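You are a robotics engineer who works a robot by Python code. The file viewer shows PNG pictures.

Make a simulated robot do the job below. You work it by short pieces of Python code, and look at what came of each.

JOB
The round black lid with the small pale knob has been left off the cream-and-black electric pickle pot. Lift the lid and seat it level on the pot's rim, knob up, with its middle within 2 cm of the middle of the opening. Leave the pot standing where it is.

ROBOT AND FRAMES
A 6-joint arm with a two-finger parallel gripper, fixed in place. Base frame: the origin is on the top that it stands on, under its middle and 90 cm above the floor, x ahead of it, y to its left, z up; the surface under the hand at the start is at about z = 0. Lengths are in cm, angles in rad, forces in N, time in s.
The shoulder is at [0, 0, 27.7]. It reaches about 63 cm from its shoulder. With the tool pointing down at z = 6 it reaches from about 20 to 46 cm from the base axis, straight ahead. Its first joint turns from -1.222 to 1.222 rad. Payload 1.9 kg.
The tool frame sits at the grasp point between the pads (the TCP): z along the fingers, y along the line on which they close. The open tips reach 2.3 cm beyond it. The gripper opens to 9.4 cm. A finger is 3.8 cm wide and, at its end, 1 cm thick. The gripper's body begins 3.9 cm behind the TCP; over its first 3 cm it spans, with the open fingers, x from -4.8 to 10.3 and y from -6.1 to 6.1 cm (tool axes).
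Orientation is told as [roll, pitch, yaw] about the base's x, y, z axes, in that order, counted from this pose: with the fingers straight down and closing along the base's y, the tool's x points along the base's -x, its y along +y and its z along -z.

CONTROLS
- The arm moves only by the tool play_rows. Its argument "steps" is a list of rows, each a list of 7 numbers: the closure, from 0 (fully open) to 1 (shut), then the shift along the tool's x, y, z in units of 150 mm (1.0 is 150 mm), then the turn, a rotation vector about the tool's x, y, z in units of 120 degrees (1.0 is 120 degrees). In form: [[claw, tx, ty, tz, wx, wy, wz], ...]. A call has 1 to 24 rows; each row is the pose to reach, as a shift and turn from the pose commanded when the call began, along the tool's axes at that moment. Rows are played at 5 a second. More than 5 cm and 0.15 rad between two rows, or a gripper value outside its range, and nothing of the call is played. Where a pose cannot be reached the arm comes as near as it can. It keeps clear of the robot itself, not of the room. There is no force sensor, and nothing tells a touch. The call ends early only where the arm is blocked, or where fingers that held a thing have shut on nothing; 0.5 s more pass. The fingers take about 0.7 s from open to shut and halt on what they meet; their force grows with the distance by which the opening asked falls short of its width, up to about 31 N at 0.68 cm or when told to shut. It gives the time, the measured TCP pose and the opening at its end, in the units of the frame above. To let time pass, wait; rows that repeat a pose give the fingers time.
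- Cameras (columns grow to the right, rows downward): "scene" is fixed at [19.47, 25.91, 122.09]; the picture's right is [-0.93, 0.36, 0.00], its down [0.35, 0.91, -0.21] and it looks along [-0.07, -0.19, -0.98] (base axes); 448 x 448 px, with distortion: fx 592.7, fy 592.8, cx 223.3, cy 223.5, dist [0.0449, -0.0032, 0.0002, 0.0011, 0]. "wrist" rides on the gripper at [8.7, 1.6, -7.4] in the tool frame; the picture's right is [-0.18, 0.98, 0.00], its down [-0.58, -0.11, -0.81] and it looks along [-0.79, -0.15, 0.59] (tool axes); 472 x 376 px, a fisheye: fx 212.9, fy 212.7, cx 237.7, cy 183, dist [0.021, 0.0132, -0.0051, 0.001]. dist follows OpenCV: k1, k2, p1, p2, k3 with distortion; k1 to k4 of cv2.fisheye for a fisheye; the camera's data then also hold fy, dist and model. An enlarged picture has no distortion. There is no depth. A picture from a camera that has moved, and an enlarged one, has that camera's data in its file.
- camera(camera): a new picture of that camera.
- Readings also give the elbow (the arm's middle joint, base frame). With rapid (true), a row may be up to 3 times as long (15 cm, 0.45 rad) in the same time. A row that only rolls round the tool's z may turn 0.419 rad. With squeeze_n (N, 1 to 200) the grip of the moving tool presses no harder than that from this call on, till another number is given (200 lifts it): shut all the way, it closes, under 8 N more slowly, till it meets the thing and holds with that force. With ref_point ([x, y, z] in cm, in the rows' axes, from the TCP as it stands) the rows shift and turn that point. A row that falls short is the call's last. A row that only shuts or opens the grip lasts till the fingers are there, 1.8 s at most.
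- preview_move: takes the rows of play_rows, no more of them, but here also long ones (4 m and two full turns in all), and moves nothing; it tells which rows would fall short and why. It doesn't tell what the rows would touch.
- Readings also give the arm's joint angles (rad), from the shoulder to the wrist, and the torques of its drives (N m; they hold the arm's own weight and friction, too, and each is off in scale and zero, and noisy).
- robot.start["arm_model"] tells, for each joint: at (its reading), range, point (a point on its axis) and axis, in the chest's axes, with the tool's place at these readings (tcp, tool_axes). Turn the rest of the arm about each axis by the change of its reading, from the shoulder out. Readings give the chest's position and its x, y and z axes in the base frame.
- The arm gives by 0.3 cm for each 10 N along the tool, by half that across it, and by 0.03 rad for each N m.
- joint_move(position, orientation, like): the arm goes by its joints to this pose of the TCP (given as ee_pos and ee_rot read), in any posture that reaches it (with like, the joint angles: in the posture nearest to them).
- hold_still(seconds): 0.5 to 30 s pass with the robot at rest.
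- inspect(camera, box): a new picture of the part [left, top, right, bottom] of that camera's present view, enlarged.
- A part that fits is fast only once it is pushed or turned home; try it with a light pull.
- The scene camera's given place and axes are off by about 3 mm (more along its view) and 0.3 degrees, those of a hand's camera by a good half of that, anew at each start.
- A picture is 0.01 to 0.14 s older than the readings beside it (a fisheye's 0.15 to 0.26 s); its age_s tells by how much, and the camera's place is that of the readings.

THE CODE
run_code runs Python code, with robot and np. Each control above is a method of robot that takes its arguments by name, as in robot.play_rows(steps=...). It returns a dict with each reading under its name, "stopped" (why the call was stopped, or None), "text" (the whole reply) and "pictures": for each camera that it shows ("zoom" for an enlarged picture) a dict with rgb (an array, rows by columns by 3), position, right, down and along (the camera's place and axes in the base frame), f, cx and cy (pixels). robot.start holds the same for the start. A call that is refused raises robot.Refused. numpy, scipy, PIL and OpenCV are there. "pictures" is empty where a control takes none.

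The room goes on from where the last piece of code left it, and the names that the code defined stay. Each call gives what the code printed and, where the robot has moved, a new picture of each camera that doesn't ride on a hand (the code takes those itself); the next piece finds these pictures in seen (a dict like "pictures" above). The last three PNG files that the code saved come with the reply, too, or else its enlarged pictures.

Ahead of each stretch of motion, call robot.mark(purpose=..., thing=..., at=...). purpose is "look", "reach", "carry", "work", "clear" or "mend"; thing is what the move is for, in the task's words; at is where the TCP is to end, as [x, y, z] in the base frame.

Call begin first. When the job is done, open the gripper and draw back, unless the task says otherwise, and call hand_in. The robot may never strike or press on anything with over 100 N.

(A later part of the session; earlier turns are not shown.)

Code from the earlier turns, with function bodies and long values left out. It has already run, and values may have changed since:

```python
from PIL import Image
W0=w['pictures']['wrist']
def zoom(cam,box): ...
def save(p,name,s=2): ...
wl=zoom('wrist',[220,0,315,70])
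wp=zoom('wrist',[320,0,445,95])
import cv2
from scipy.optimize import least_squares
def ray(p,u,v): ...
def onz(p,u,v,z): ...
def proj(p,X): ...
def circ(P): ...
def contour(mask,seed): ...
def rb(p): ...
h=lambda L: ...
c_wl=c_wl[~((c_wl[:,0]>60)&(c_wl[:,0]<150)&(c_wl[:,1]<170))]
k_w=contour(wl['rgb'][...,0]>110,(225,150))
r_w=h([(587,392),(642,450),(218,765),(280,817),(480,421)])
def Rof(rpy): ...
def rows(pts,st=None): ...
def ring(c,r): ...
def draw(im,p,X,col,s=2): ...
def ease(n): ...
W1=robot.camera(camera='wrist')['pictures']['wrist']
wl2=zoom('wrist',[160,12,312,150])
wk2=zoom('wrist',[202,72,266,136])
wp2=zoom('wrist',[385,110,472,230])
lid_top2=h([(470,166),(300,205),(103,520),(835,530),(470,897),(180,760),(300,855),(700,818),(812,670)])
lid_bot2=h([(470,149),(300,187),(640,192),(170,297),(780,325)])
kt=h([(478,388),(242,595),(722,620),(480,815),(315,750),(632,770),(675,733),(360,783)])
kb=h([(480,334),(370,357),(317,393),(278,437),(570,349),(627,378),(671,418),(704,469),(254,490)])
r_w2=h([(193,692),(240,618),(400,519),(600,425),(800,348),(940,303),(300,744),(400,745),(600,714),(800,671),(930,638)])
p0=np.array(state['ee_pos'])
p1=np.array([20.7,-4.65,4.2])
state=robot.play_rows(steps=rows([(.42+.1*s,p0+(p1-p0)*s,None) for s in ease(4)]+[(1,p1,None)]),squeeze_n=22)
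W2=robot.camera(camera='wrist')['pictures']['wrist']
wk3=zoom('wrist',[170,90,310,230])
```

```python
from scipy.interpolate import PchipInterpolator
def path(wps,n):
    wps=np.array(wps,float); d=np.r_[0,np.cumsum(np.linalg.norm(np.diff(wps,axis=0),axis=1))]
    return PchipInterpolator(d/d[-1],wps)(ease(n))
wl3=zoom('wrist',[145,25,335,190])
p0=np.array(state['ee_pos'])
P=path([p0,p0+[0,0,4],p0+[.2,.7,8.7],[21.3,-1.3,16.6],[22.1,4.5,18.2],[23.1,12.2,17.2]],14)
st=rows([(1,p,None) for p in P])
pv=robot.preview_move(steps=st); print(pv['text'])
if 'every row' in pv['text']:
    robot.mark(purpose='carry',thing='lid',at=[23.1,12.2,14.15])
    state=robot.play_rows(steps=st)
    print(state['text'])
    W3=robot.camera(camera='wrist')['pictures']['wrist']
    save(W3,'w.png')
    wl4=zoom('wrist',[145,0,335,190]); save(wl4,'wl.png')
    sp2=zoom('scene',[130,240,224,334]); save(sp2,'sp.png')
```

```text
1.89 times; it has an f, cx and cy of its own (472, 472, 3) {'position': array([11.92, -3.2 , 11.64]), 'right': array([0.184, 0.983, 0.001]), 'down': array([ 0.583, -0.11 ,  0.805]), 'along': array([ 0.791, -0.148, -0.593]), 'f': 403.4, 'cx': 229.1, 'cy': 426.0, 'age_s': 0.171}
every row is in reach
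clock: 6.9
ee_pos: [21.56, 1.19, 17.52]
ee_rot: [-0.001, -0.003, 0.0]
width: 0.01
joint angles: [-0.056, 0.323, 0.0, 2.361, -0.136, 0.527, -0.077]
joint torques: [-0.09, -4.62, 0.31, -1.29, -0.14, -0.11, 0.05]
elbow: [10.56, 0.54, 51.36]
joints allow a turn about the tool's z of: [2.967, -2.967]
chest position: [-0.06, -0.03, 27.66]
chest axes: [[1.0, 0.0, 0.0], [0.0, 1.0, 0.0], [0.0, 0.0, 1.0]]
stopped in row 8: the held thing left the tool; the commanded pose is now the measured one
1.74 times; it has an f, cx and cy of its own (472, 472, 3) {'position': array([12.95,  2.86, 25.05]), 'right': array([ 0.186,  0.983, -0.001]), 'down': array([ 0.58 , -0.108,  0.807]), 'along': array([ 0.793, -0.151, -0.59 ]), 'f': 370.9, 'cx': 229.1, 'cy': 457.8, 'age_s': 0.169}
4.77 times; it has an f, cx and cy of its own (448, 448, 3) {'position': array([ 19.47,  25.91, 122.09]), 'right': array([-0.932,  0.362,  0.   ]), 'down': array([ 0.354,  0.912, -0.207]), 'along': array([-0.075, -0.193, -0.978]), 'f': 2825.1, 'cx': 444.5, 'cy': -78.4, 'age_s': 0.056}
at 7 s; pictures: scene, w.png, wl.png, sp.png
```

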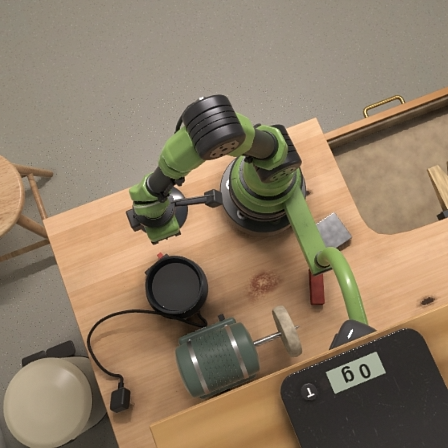

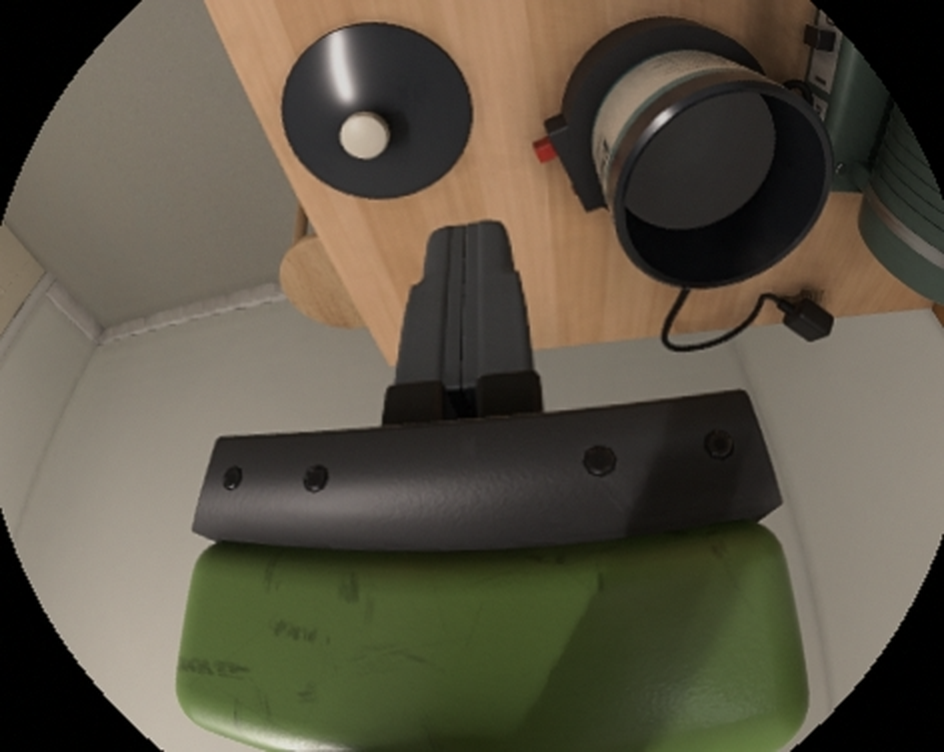

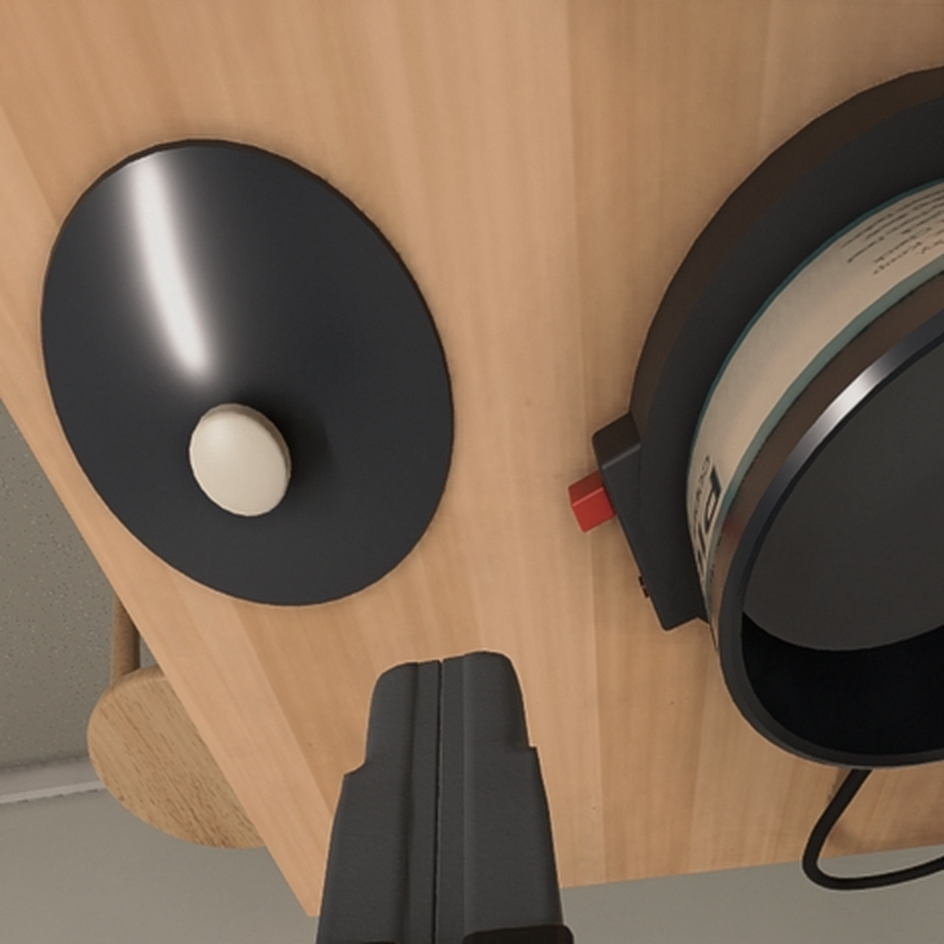

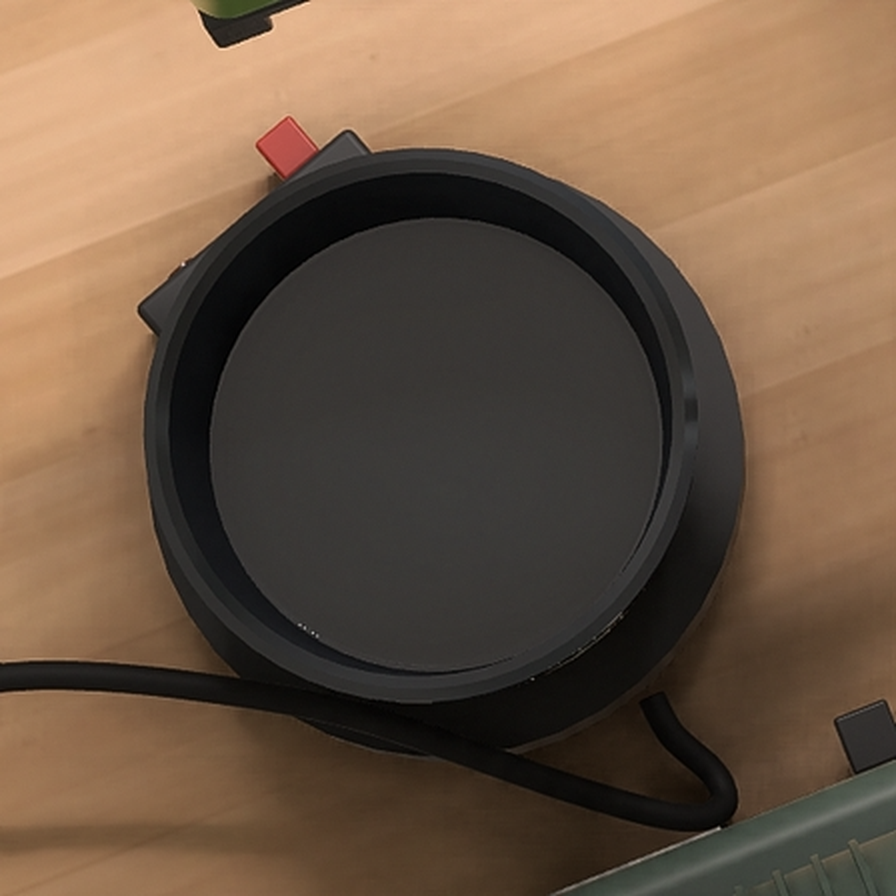

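```python
wl5=zoom('wrist',[135,5,243,105]); save(wl5,'wl.png')
wp5=zoom('wrist',[295,30,425,150]); save(wp5,'wp.png')
c5=contour(wl4['rgb'][...,0]<120,(170,200)); 
c5=c5[~((c5[:,0]>55)&(c5[:,0]<110)&(c5[:,1]<200))]
k5=contour(wl4['rgb'][...,0]>120,(120,230))
print('lid',circ([onz(wl4,*q,.3) for q in c5]),'knob',circ([onz(wl4,*q,3.05) for q in k5]))
# where was the knob in the fingers?
kt3=h([(470,356),(334,445),(465,559),(372,526),(585,520),(530,550),(400,546)])
kb3=h([(470,316),(413,324),(530,322),(575,349),(365,355)])
for z in [2.4,2.7,3,3.3]:
    print(z,circ([onz(wk3,*q,z) for q in kt3]),circ([onz(wk3,*q,z) for q in kb3]))
def onplane(p,u,v,ax,val):
    d=ray(p,u,v); return p['position']+d*(val-p['position'][ax])/d[ax]
for q in [(270,212),(295,262),(370,530),(365,640),(200,735)]:
    print('left finger',q,onplane(wk3,*h(q),1,-4.86-1.3),onplane(wk3,*h(q),0,20.58-1.9))
stem=h([(413,320),(435,295),(470,285),(505,293),(529,318)])
for z in [1,1.3,1.6,1.9]: print('stem',z,circ([onz(wk3,*q,z) for q in stem]))
save(wl3,'wk.png')
```

```text
2.75 times; it has an f, cx and cy of its own (472, 472, 3) {'position': array([12.95,  2.86, 25.05]), 'right': array([ 0.186,  0.983, -0.001]), 'down': array([ 0.58 , -0.108,  0.807]), 'along': array([ 0.793, -0.151, -0.59 ]), 'f': 585.2, 'cx': 427.2, 'cy': 696.0, 'age_s': 0.169}
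1.81 times; it has an f, cx and cy of its own (472, 472, 3) {'position': array([12.95,  2.86, 25.05]), 'right': array([ 0.186,  0.983, -0.001]), 'down': array([ 0.58 , -0.108,  0.807]), 'along': array([ 0.793, -0.151, -0.59 ]), 'f': 385.0, 'cx': -107.0, 'cy': 503.3, 'age_s': 0.169}
lid [20.77 -4.73  5.82  0.02] knob [20.78 -4.82  1.3   0.04]
2.4 [21.43 -4.77  1.46  0.02] [20.78 -4.69  1.3   0.01]
2.7 [21.12 -4.72  1.41  0.02] [20.49 -4.64  1.26  0.01]
3 [20.81 -4.67  1.36  0.02] [20.2  -4.59  1.21  0.01]
3.3 [20.5  -4.62  1.31  0.02] [19.91 -4.54  1.17  0.01]
left finger (270, 212) [18.665 -6.16   1.606] [18.68  -6.166  1.585]
left finger (295, 262) [19.405 -6.16   1.372] [18.68  -5.873  2.367]
left finger (370, 530) [22.561 -6.16   2.064] [18.68  -5.08   5.556]
left finger (365, 640) [22.584 -6.16   3.571] [18.68  -5.076  6.525]
left finger (200, 735) [18.696 -6.16   7.134] [18.68  -6.153  7.144]
stem 1 [20.9  -4.71  0.63  0.  ]
stem 1.3 [20.65 -4.67  0.62  0.  ]
stem 1.6 [20.4  -4.62  0.6   0.  ]
stem 1.9 [20.14 -4.58  0.58  0.  ]
at 7 s; pictures: wl.png, wp.png, wk.png
```

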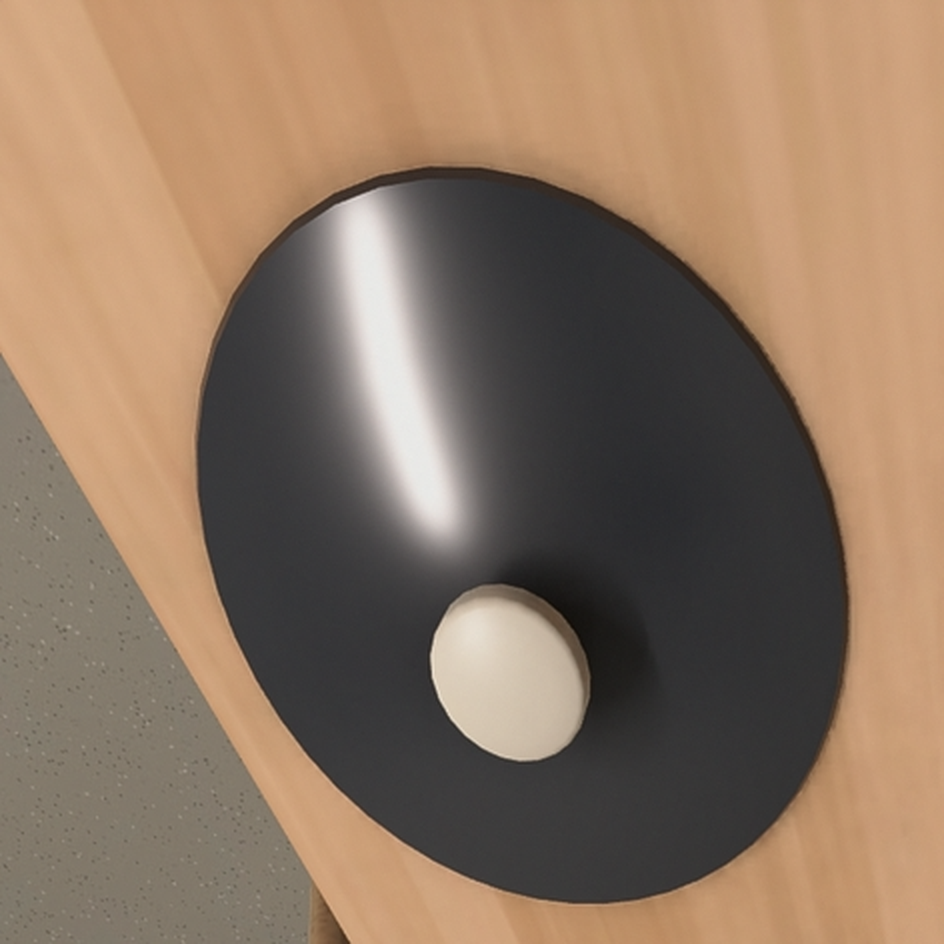

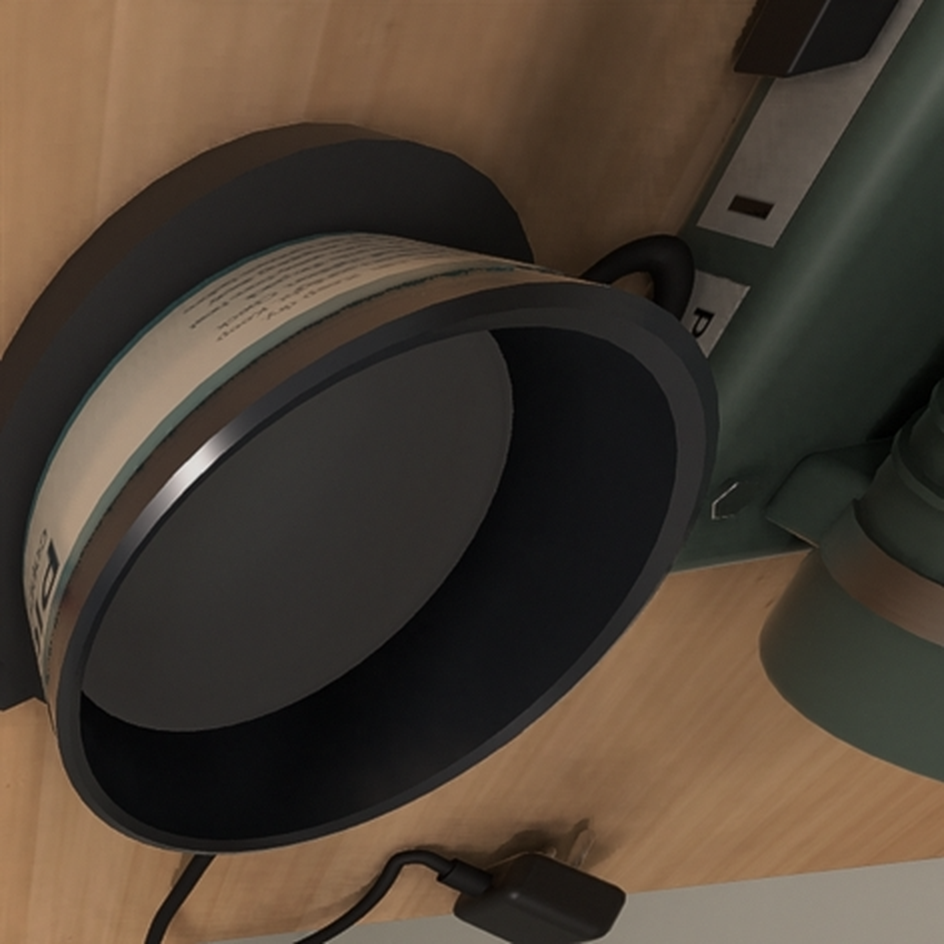

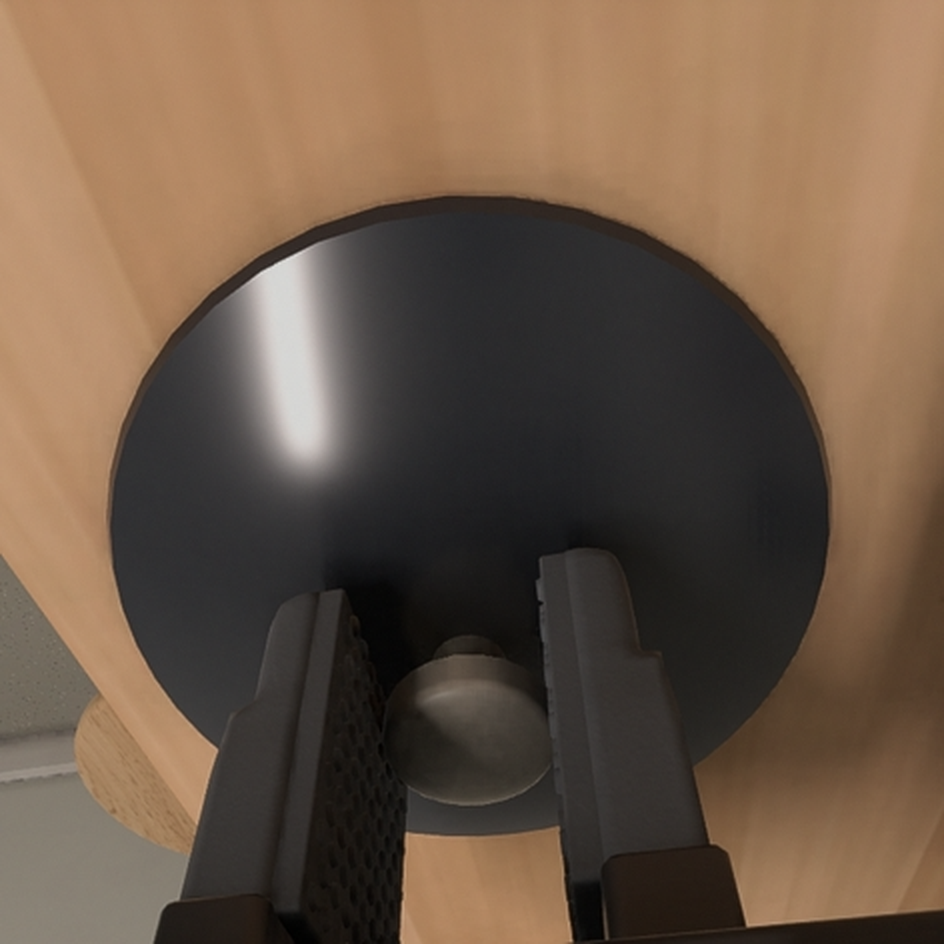

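```python
# camera in tool frame (from the start picture)
Rs=Rof(robot.start['ee_rot'])
ax={k:Rs.T@W0[k] for k in ('right','down','along')}
def tcam(p): return dict(position=np.array([8.7,1.6,-7.4]),f=p['f'],cx=p['cx'],cy=p['cy'],**ax)
obs=[(wl4,0.01,(419,662),(463,657)),(wk3,2.5,(232,216),(626,151)),(wl2,5.61,(183,784),(766,687))]
def res(x):
    r=[]
    for p,wd,l,rr in obs:
        r+=list(proj(tcam(p),[x[0],x[1]-wd/2-x[3],x[2]])[0]-h(l)); r+=list(proj(tcam(p),[x[0],x[1]+wd/2+x[3],x[2]])[0]-h(rr))
    return r
s=least_squares(res,[1.9,0,2.3,.3]); print('tip corner (tool)',s.x,s.fun)
T=tcam(wk3); yl=s.x[1]-1.27
for q in [(270,212),(295,262),(330,375),(370,530),(365,640),(200,735)]: print(q,onplane(T,*h(q),1,yl))
lt3=h([(475,211),(300,243),(112,540),(829,520),(470,835),(200,735),(720,748)])
for z in [3.6,3.9,4.2]: print('lid top edge',z,circ([onz(tcam(wl3),*q,z) for q in lt3]))
for z in [.9,1.2,1.5,1.8,2.1]: print('knob',z,circ([onz(T,*q,z) for q in kt3]),circ([onz(T,*q,z) for q in kb3]))
for z in [2.7,3,3.3]: print('stem',z,circ([onz(T,*q,z) for q in stem]))
r_w3=h([(81,700),(190,838),(677,450),(550,326),(400,350),(200,495),(400,790),(600,628)])
for z in [9.4,9.6,9.8,10]: print('rim',z,circ([onz(wp5,*q,z) for q in r_w3]))
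im=cv2.resize(wp5['rgb'],None,fx=2,fy=2,interpolation=cv2.INTER_CUBIC); im=(255*(im/255.)**.6).astype(np.uint8)
draw(im,wp5,ring([23.25,12.3,9.8],5.02),(255,0,0)); draw(im,wp5,ring([23.25,12.3,10.0],5.3),(0,255,0))
Image.fromarray(im).save('wp.png')
im=cv2.resize(wk3['rgb'][60:330,100:340],None,fx=4,fy=4,interpolation=cv2.INTER_CUBIC); im=(255*(im/255.)**.5).astype(np.uint8)
Image.fromarray(im).save('wk.png')
```

```text
tip corner (tool) [2.528 0.18  1.8   0.356] [-1.123  0.632  1.701 -0.979  1.801  0.203 -1.325  0.595 -1.475 -0.346
  0.424 -0.436]
(270, 212) [ 2.61  -1.09   1.662]
(295, 262) [ 1.945 -1.09   1.869]
(330, 375) [ 0.76  -1.09   1.725]
(370, 530) [-0.886 -1.09   1.227]
(365, 640) [-0.909 -1.09  -0.129]
(200, 735) [ 2.578 -1.09  -3.328]
lid top edge 3.6 [0.19 0.16 5.67 0.03]
lid top edge 3.9 [-0.04  0.12  5.83  0.03]
lid top edge 4.2 [-0.28  0.08  5.98  0.03]
knob 0.9 [0.16 0.17 1.31 0.02] [0.74 0.25 1.17 0.01]
knob 1.2 [-0.15  0.11  1.36  0.02] [0.46 0.2  1.21 0.01]
knob 1.5 [-0.46  0.06  1.4   0.02] [0.17 0.15 1.25 0.01]
knob 1.8 [-0.77  0.01  1.45  0.02] [-0.12  0.1   1.29  0.01]
knob 2.1 [-1.08 -0.04  1.5   0.02] [-0.41  0.05  1.33  0.01]
stem 2.7 [0.17 0.15 0.6  0.  ]
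stem 3 [-0.08  0.1   0.62  0.  ]
stem 3.3 [-0.33  0.06  0.64  0.  ]
rim 9.4 [23.58 12.64  5.18  0.07]
rim 9.6 [23.44 12.51  5.11  0.07]
rim 9.8 [23.3  12.39  5.05  0.07]
rim 10 [23.17 12.26  4.98  0.07]
at 7 s; pictures: wp.png, wk.png
```

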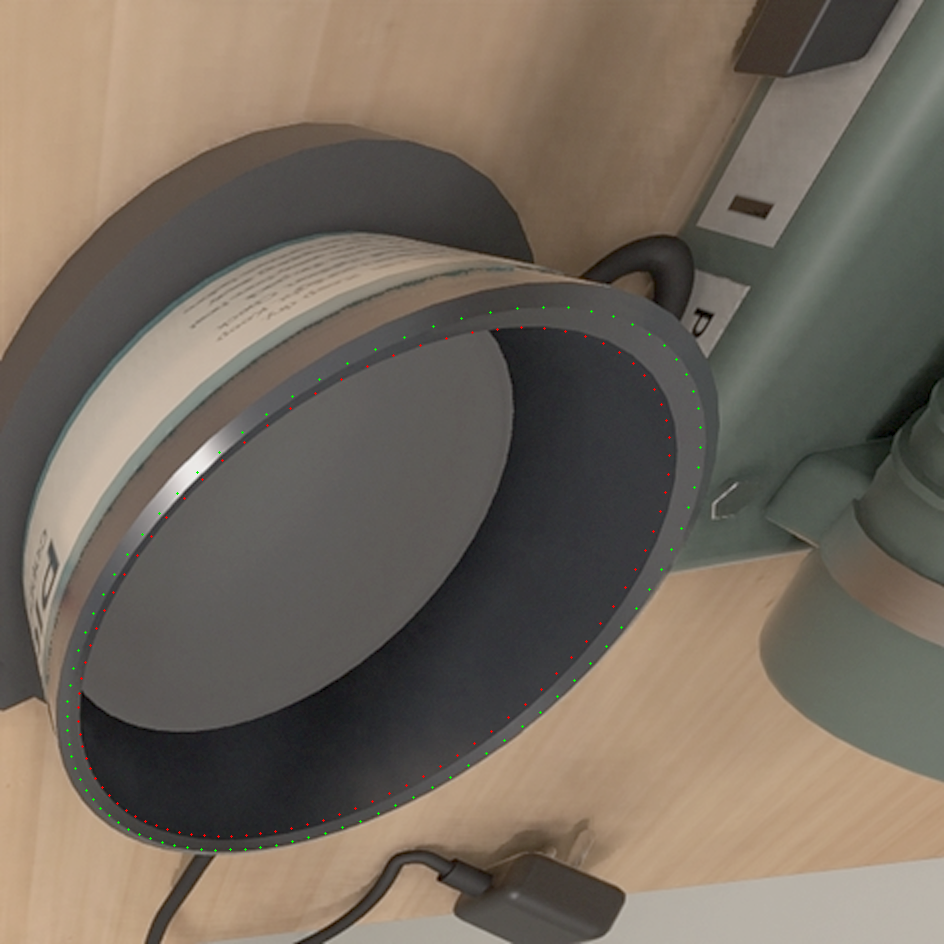

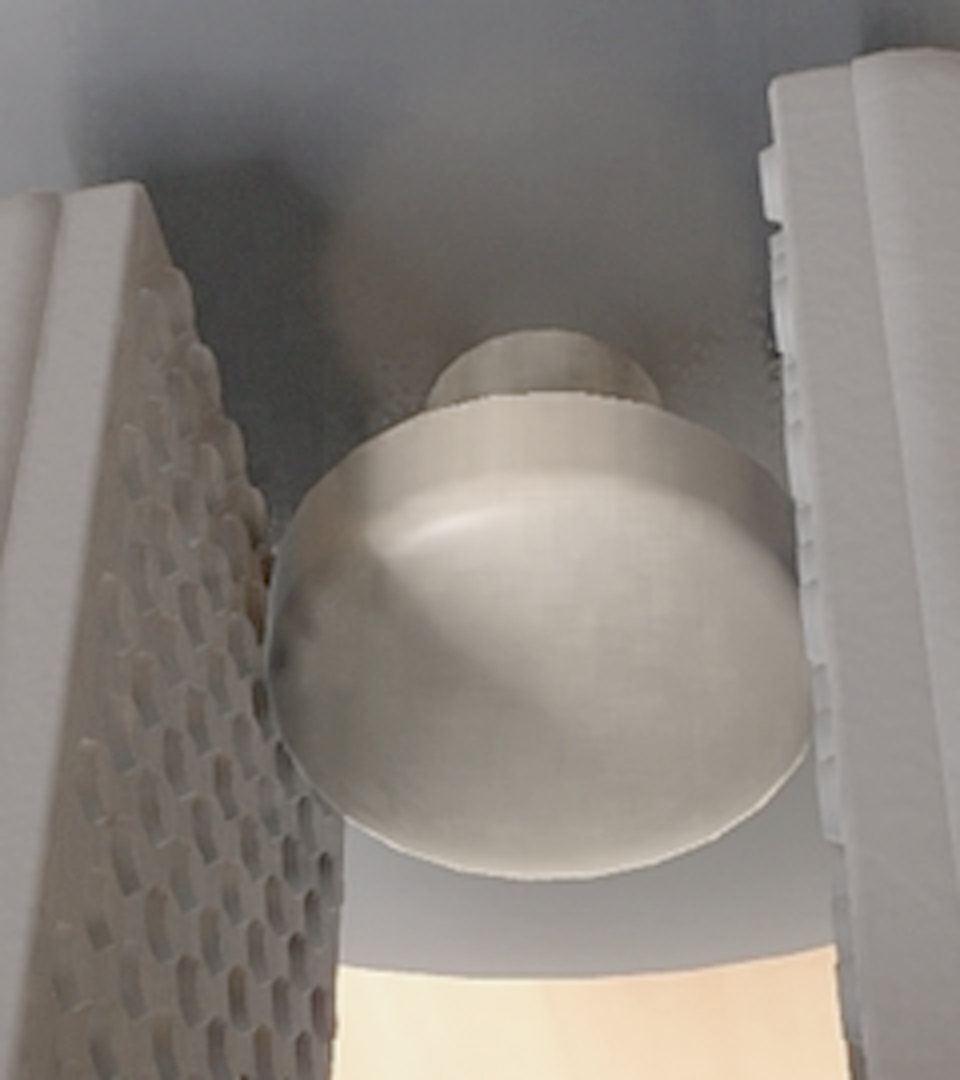

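```python
def fish(p,uv):
    K=np.array([[p['f'],0,p['cx']],[0,p['fy'],p['cy']],[0,0,1]])
    return cv2.fisheye.undistortPoints(np.array(uv,float).reshape(-1,1,2),K,p['dist'])[:,0]
N=dict(position=np.array([8.7,1.6,-7.4]),f=1,cx=0,cy=0,**ax)
for name,ob in [('near',[(9.41,(305,258),(647,205)),(5.61,(362,245),(573,213))]),('far',[(9.41,(352,335),(636,298)),(5.61,(403,327),(576,300))])]:
    def res(x):
        r=[]
        for wd,l,rr in ob:
            a=fish(W0,h([l,rr]))
            r+=list(proj(N,[x[0],x[1]-wd/2-.04,x[2]])[0]-a[0]); r+=list(proj(N,[x[0],x[1]+wd/2+.04,x[2]])[0]-a[1])
        return np.array(r)*213
    s=least_squares(res,[0,0,2.3]); print(name,s.x,s.fun)
a=cv2.resize(W0['rgb'][90:230,100:400],None,fx=4,fy=4,interpolation=cv2.INTER_CUBIC)
b=cv2.resize(W1['rgb'][90:230,100:400],None,fx=4,fy=4,interpolation=cv2.INTER_CUBIC)
Image.fromarray((255*(np.vstack([a,b])/255.)**.6).astype(np.uint8)).save('f.png')
```

```text
near [2.446 0.127 1.837] [-0.729  0.2   -0.769  0.398  0.637  0.102  0.86  -0.684]
far [-1.071  0.144  1.943] [-0.329 -0.932 -0.317 -0.32   0.064 -0.704  0.566  1.846]
at 7 s; pictures: f.png
```

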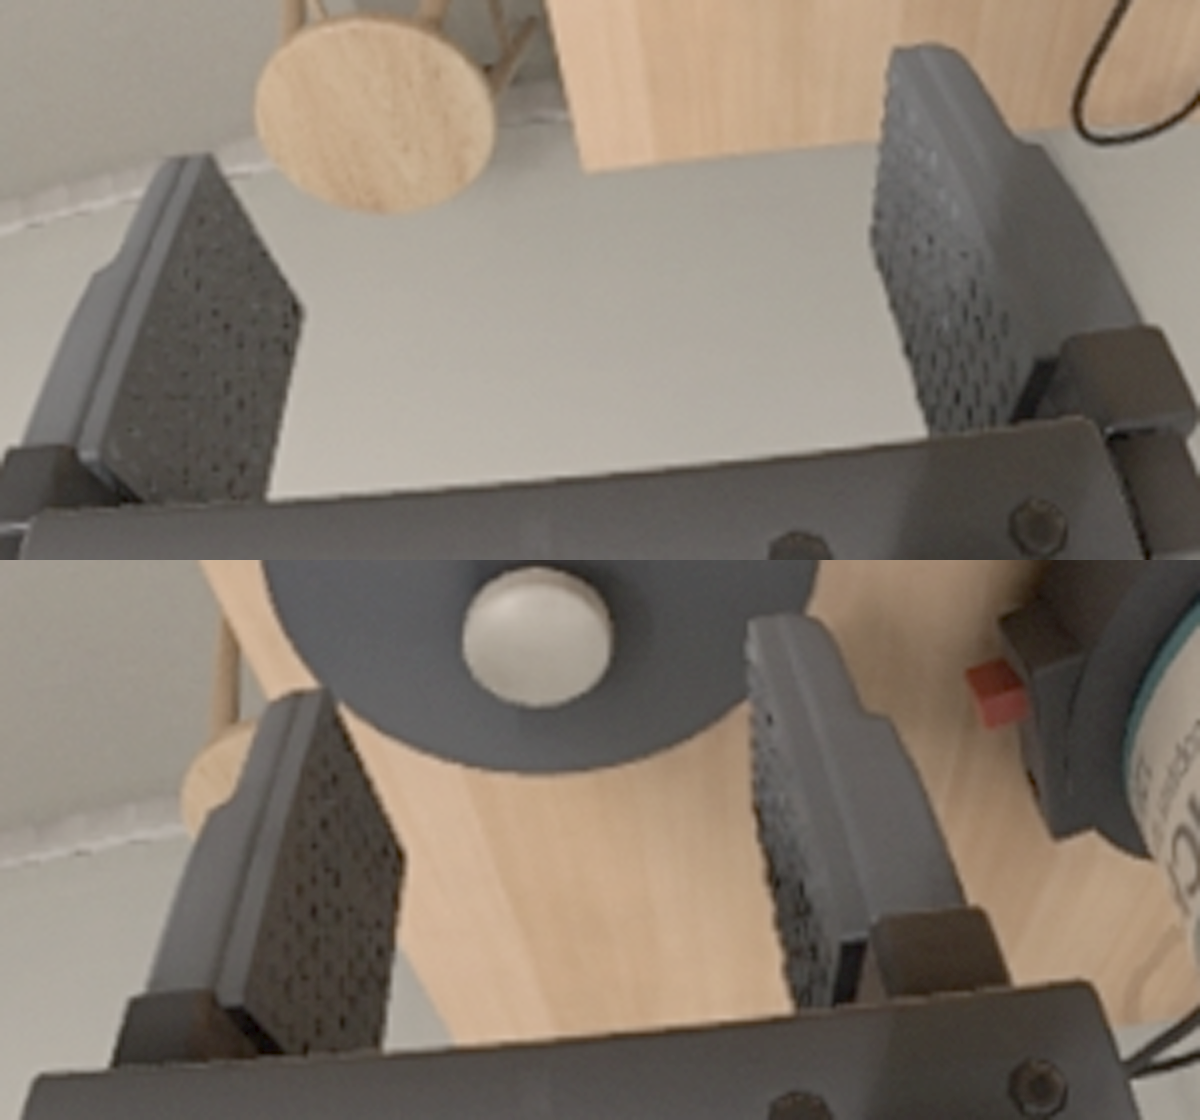

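```python
G=np.array([21.25,-4.87,3.5])
robot.mark(purpose='mend',thing='lid knob',at=G.tolist())
p0=np.array(state['ee_pos'])
P=path([p0,[21.35,-3.2,12.5],G+[0,0,4],G],11)
cl=np.maximum(.48,1-.2*np.arange(1,12))
state=robot.play_rows(steps=rows([(c,p,[0,0,0]) for c,p in zip(cl,P)]),squeeze_n=200)
print(state['text'])
wk6=zoom('wrist',[160,90,320,240]); save(wk6,'wk.png')
wl6=zoom('wrist',[135,15,345,200]); save(wl6,'wl.png')
```

```text
clock: 9.5
ee_pos: [21.14, -4.95, 3.64]
ee_rot: [-0.001, -0.003, -0.002]
width: 4.92
joint angles: [0.23, 0.949, 0.0, 2.344, 0.044, -0.178, -0.185]
joint torques: [0.48, -5.27, 0.36, -0.03, -0.01, -0.12, 0.02]
elbow: [21.76, -5.06, 40.63]
joints allow a turn about the tool's z of: [3.142, -2.793]
chest position: [-0.06, -0.03, 27.66]
chest axes: [[1.0, 0.0, 0.0], [0.0, 1.0, 0.0], [0.0, 0.0, 1.0]]
2.64 times; it has an f, cx and cy of its own (472, 472, 3) {'position': array([12.51, -3.35, 10.93]), 'right': array([0.186, 0.983, 0.001]), 'down': array([ 0.58 , -0.11 ,  0.807]), 'along': array([ 0.793, -0.15 , -0.591]), 'f': 563.0, 'cx': 228.4, 'cy': 292.6, 'age_s': 0.154}
1.63 times; it has an f, cx and cy of its own (472, 472, 3) {'position': array([12.51, -3.35, 10.93]), 'right': array([0.186, 0.983, 0.001]), 'down': array([ 0.58 , -0.11 ,  0.807]), 'along': array([ 0.793, -0.15 , -0.591]), 'f': 346.8, 'cx': 229.5, 'cy': 410.6, 'age_s': 0.154}
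at 10 s; pictures: scene, wk.png, wl.png
```

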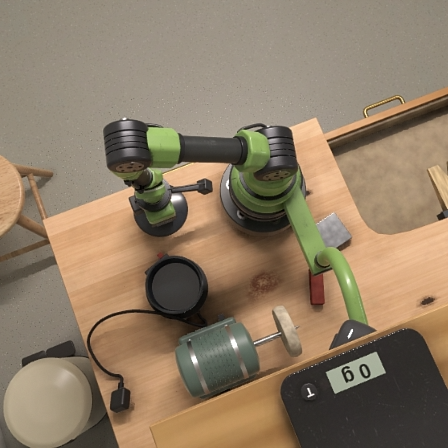

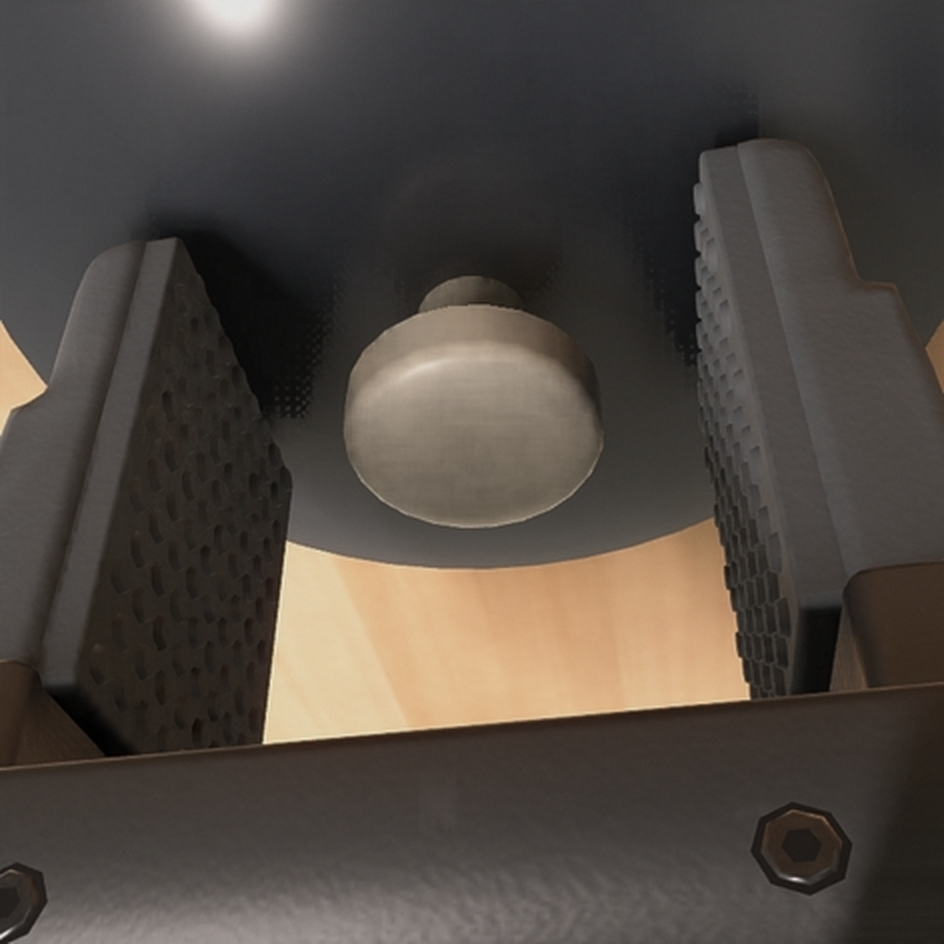

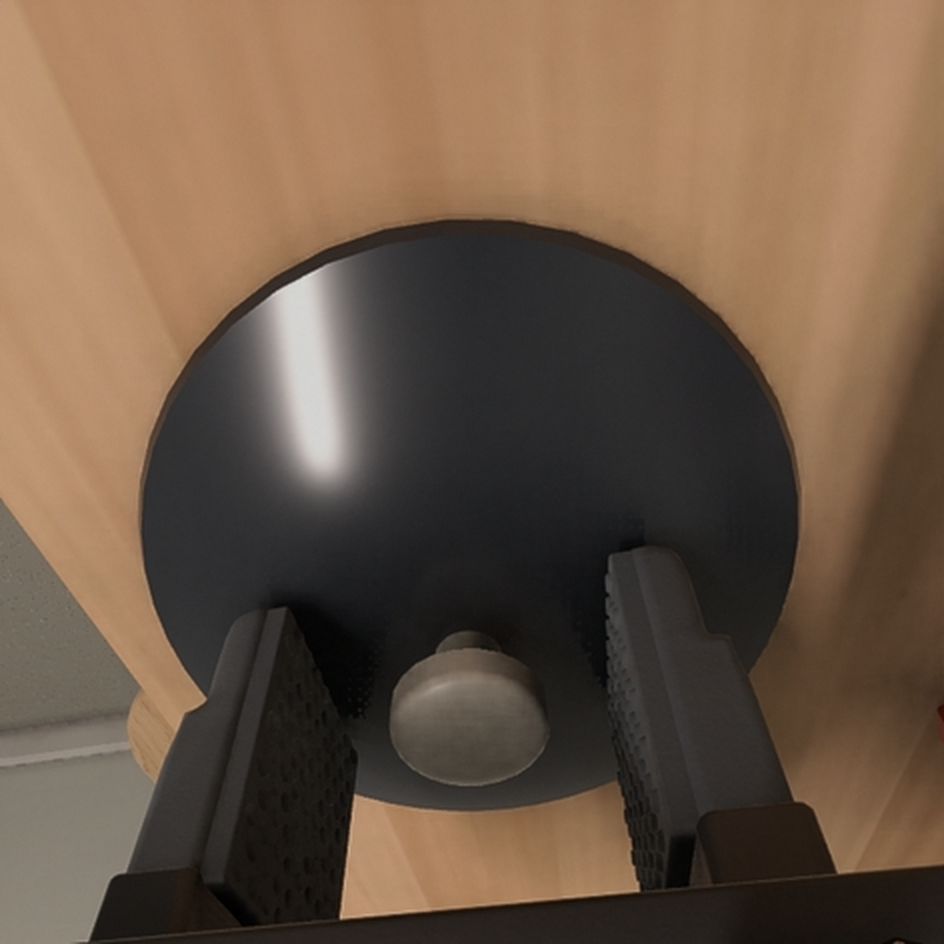

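```python
T6=tcam(wk6)
kt6=h([(470,341),(344,425),(603,425),(470,527),(380,497),(570,493),(420,519),(527,518)])
kb6=h([(470,305),(418,312),(524,311),(575,342),(368,345)])
st6=h([(419,308),(440,284),(470,276),(500,281),(522,306)])
lt6=h([(475,235),(320,270),(143,525),(797,510),(470,811),(200,688),(755,663)])
for z in [0,.3,.6,.9,1.2]: print('knob',z,circ([onz(T6,*q,z) for q in kt6]),circ([onz(T6,*q,z) for q in kb6]))
for z in [1.8,2.1,2.4]: print('stem',z,circ([onz(T6,*q,z) for q in st6]))
for z in [2.8,3.0,3.2]: print('lid',z,circ([onz(tcam(wl6),*q,z) for q in lt6]))
for q in [(178,237),(289,475),(78,683)]: print(onplane(T6,*h(q),1,.14-4.92/2-.05))
```

```text
knob 0 [1.04 0.3  1.23 0.02] [1.55 0.38 1.14 0.01]
knob 0.3 [0.73 0.25 1.28 0.02] [1.26 0.33 1.18 0.01]
knob 0.6 [0.42 0.2  1.33 0.02] [0.97 0.28 1.23 0.01]
knob 0.9 [0.11 0.14 1.38 0.02] [0.68 0.23 1.27 0.01]
knob 1.2 [-0.2   0.09  1.43  0.02] [0.39 0.18 1.32 0.01]
stem 1.8 [1.01 0.29 0.55 0.01]
stem 2.1 [0.76 0.25 0.57 0.01]
stem 2.4 [0.51 0.2  0.59 0.01]
lid 2.8 [0.89 0.29 5.48 0.01]
lid 3.0 [0.73 0.27 5.59 0.01]
lid 3.2 [0.58 0.24 5.7  0.01]
[ 2.465 -2.37   1.906]
[-1.106 -2.37   1.937]
[ 2.395 -2.37  -3.161]
at 10 s; pictures: none, as the robot has not moved
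```

```python
p0=np.array(state['ee_pos']); g=p0+[.12,.08,-.3]
robot.mark(purpose='mend',thing='lid knob',at=g.tolist())
state=robot.play_rows(steps=rows([(.6,g,None),(1,g,None)]))
print(state['text']); grip_state=state
wk7=zoom('wrist',[160,90,320,240]); save(wk7,'wk0.png')
wl7=zoom('wrist',[135,15,345,200])
if 2.1<state['width']<2.9:
    robot.mark(purpose='carry',thing='lid',at=[23.8,12.15,13.1])
    p0=np.array(state['ee_pos'])
    state=robot.play_rows(steps=rows([(1,p0+[0,0,2.5*s],None) for s in ease(5)]))
    print(state['text'])
    wk8=zoom('wrist',[160,90,320,240]); save(wk8,'wk.png')
    wl8=zoom('wrist',[135,15,345,200]); save(wl8,'wl.png')
```

```text
clock: 10.2
ee_pos: [21.25, -4.88, 3.43]
ee_rot: [-0.002, -0.003, -0.002]
width: 2.46
joint angles: [0.223, 0.958, 0.0, 2.339, 0.049, -0.182, -0.178]
joint torques: [-0.2, -4.95, 0.33, -0.21, -0.09, -0.1, -0.01]
elbow: [21.82, -5.37, 40.67]
joints allow a turn about the tool's z of: [3.142, -2.793]
chest position: [-0.06, -0.03, 27.66]
chest axes: [[1.0, 0.0, 0.0], [0.0, 1.0, 0.0], [0.0, 0.0, 1.0]]
2.64 times; it has an f, cx and cy of its own (472, 472, 3) {'position': array([12.57, -3.19, 10.84]), 'right': array([ 0.186,  0.983, -0.001]), 'down': array([ 0.58 , -0.109,  0.807]), 'along': array([ 0.793, -0.151, -0.59 ]), 'f': 563.0, 'cx': 228.4, 'cy': 292.6, 'age_s': 0.156}
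1.63 times; it has an f, cx and cy of its own (472, 472, 3) {'position': array([12.57, -3.19, 10.84]), 'right': array([ 0.186,  0.983, -0.001]), 'down': array([ 0.58 , -0.109,  0.807]), 'along': array([ 0.793, -0.151, -0.59 ]), 'f': 346.8, 'cx': 229.5, 'cy': 410.6, 'age_s': 0.156}
clock: 11.6
ee_pos: [21.45, -4.94, 5.79]
ee_rot: [-0.001, -0.003, 0.0]
width: 2.46
joint angles: [0.22, 0.853, 0.0, 2.365, 0.023, -0.093, -0.195]
joint torques: [0.75, -6.31, 0.54, 0.09, -0.13, 0.06, 0.06]
elbow: [20.36, -4.6, 42.91]
joints allow a turn about the tool's z of: [3.316, -2.967]
chest position: [-0.06, -0.03, 27.66]
chest axes: [[1.0, 0.0, 0.0], [0.0, 1.0, 0.0], [0.0, 0.0, 1.0]]
2.64 times; it has an f, cx and cy of its own (472, 472, 3) {'position': array([12.76, -3.14, 13.09]), 'right': array([ 0.185,  0.983, -0.   ]), 'down': array([ 0.579, -0.109,  0.808]), 'along': array([ 0.794, -0.15 , -0.589]), 'f': 563.0, 'cx': 228.4, 'cy': 292.6, 'age_s': 0.177}
1.63 times; it has an f, cx and cy of its own (472, 472, 3) {'position': array([12.76, -3.14, 13.09]), 'right': array([ 0.185,  0.983, -0.   ]), 'down': array([ 0.579, -0.109,  0.808]), 'along': array([ 0.794, -0.15 , -0.589]), 'f': 346.8, 'cx': 229.5, 'cy': 410.6, 'age_s': 0.177}
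at 12 s; pictures: scene, wk0.png, wk.png, wl.png
```

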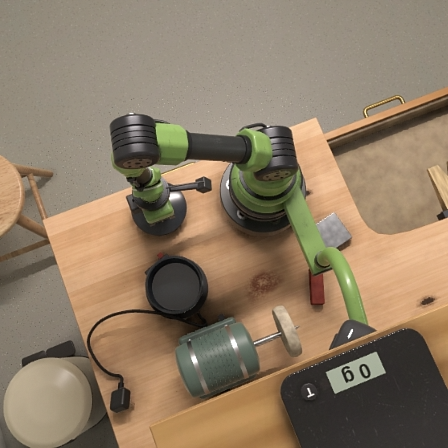

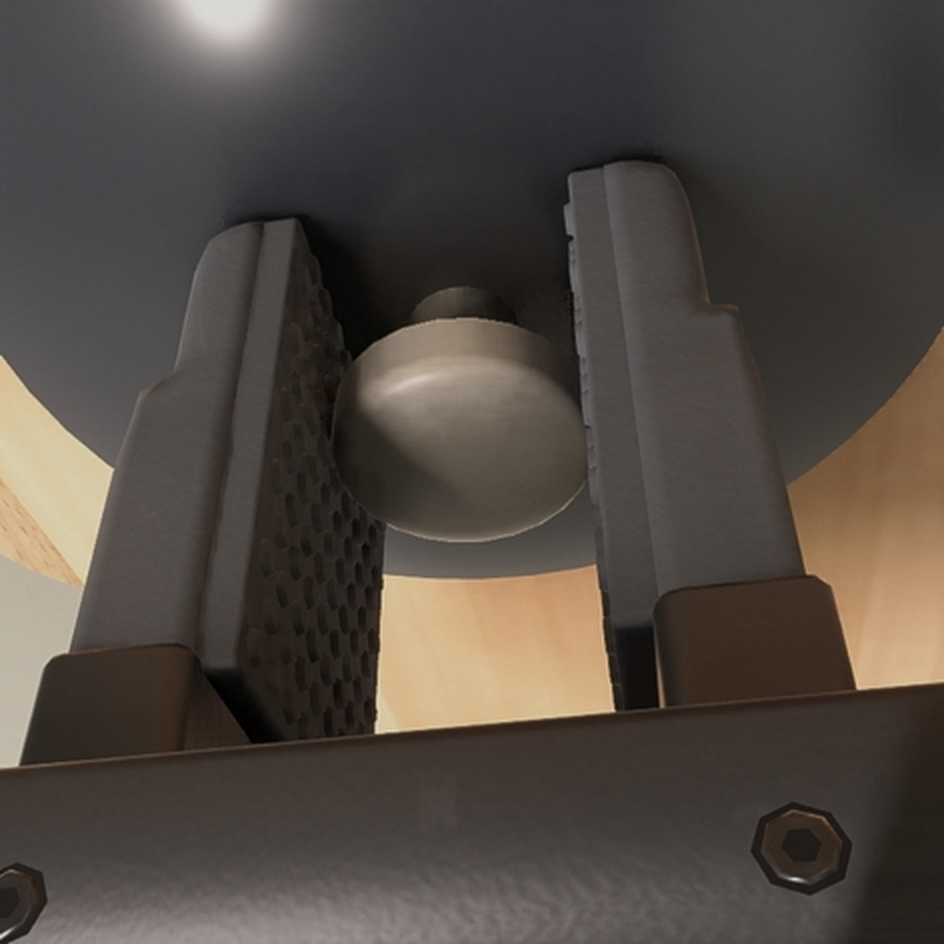

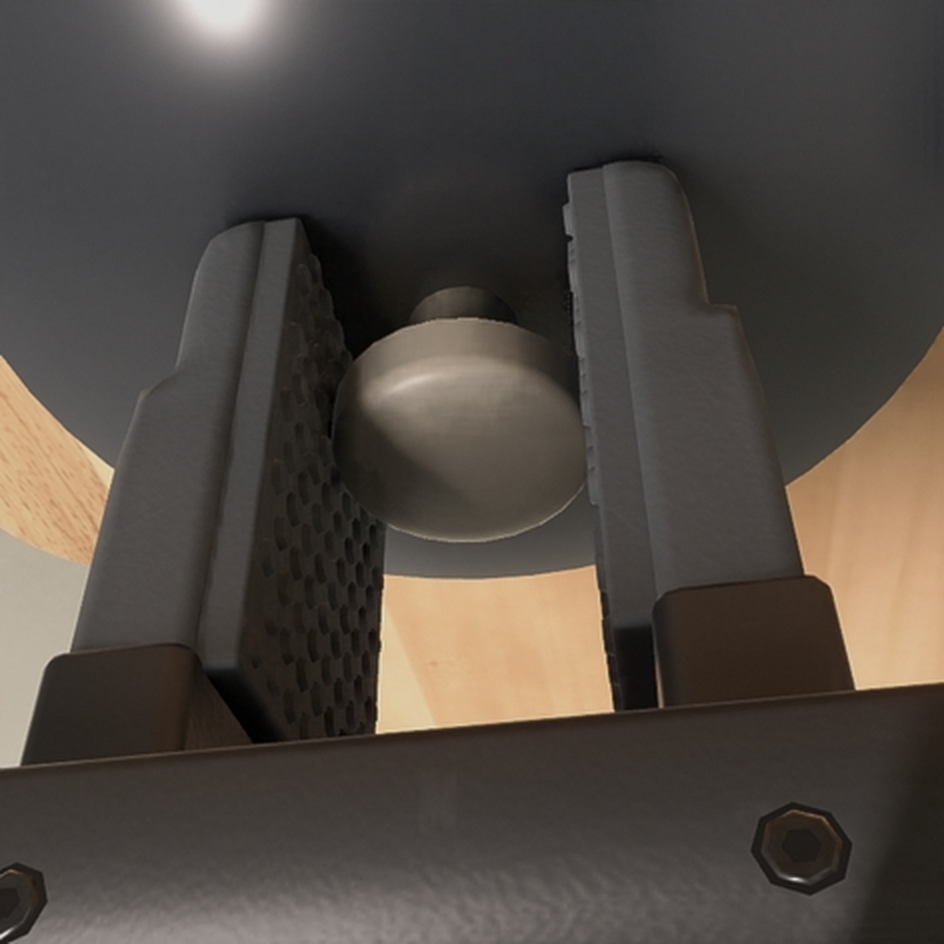

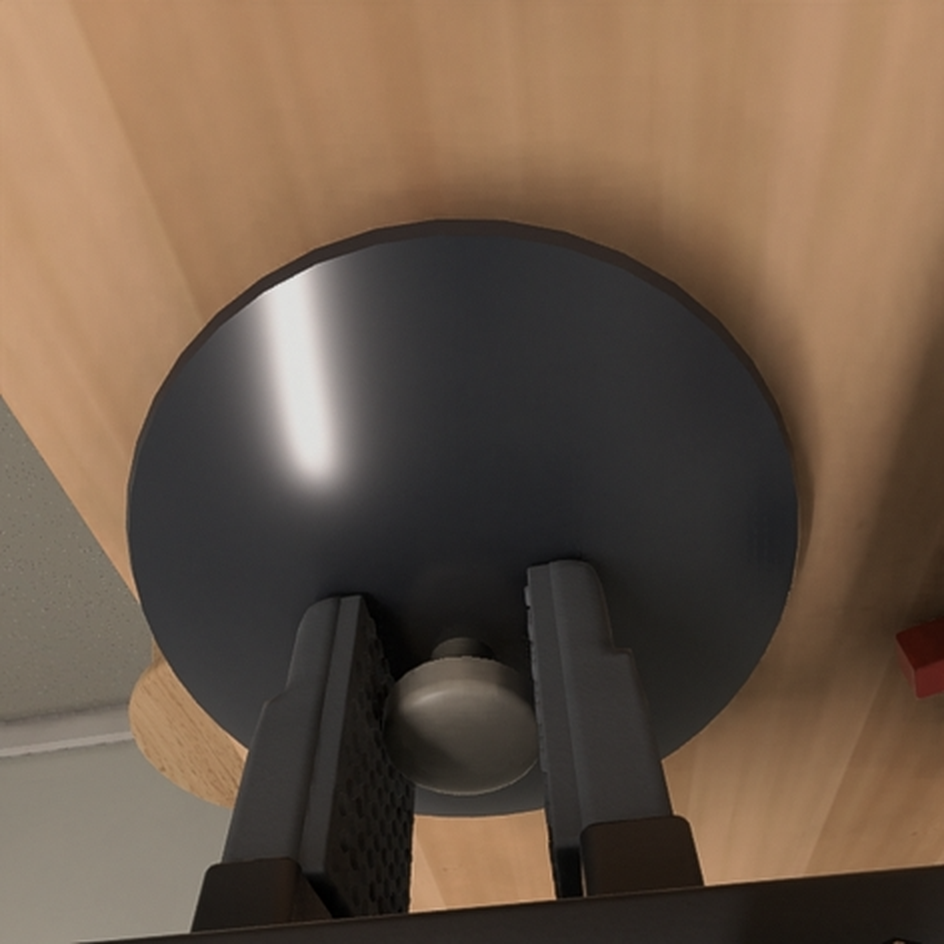

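```python
p0=np.array(state['ee_pos'])
P=path([p0,p0+[.1,0,3.5],[21.8,-4.1,13],[22.2,-1.3,16],[23,4.5,17],[23.8,12.16,15.7]],18)
robot.mark(purpose='carry',thing='lid',at=[23.8,12.15,13.2])
state=robot.play_rows(steps=rows([(1,p,None) for p in P]))
print(state['text'])
W3=robot.camera(camera='wrist')['pictures']['wrist']; save(W3,'w.png')
wl9=zoom('wrist',[135,15,345,200]); save(wl9,'wl.png')
sp2=zoom('scene',[130,240,224,334]); save(sp2,'sp.png')
```

```text
clock: 15.5
ee_pos: [23.63, 12.28, 15.65]
ee_rot: [-0.002, -0.003, -0.002]
width: 2.46
joint angles: [-0.478, 0.515, 0.0, 2.124, -0.152, 0.581, 0.335]
joint torques: [0.11, -5.42, 0.29, -2.17, 0.03, -0.04, 0.01]
elbow: [12.96, 7.07, 48.68]
joints allow a turn about the tool's z of: [2.618, -3.316]
chest position: [-0.06, -0.03, 27.66]
chest axes: [[1.0, 0.0, 0.0], [0.0, 1.0, 0.0], [0.0, 0.0, 1.0]]
1.63 times; it has an f, cx and cy of its own (472, 472, 3) {'position': array([15.03, 13.9 , 23.11]), 'right': array([0.184, 0.983, 0.001]), 'down': array([ 0.579, -0.109,  0.808]), 'along': array([ 0.794, -0.149, -0.589]), 'f': 346.8, 'cx': 229.5, 'cy': 410.6, 'age_s': 0.172}
4.77 times; it has an f, cx and cy of its own (448, 448, 3) {'position': array([ 19.47,  25.91, 122.09]), 'right': array([-0.932,  0.362,  0.   ]), 'down': array([ 0.354,  0.912, -0.207]), 'along': array([-0.075, -0.193, -0.978]), 'f': 2825.1, 'cx': 444.5, 'cy': -78.4, 'age_s': 0.093}
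at 16 s; pictures: scene, w.png, wl.png, sp.png
```

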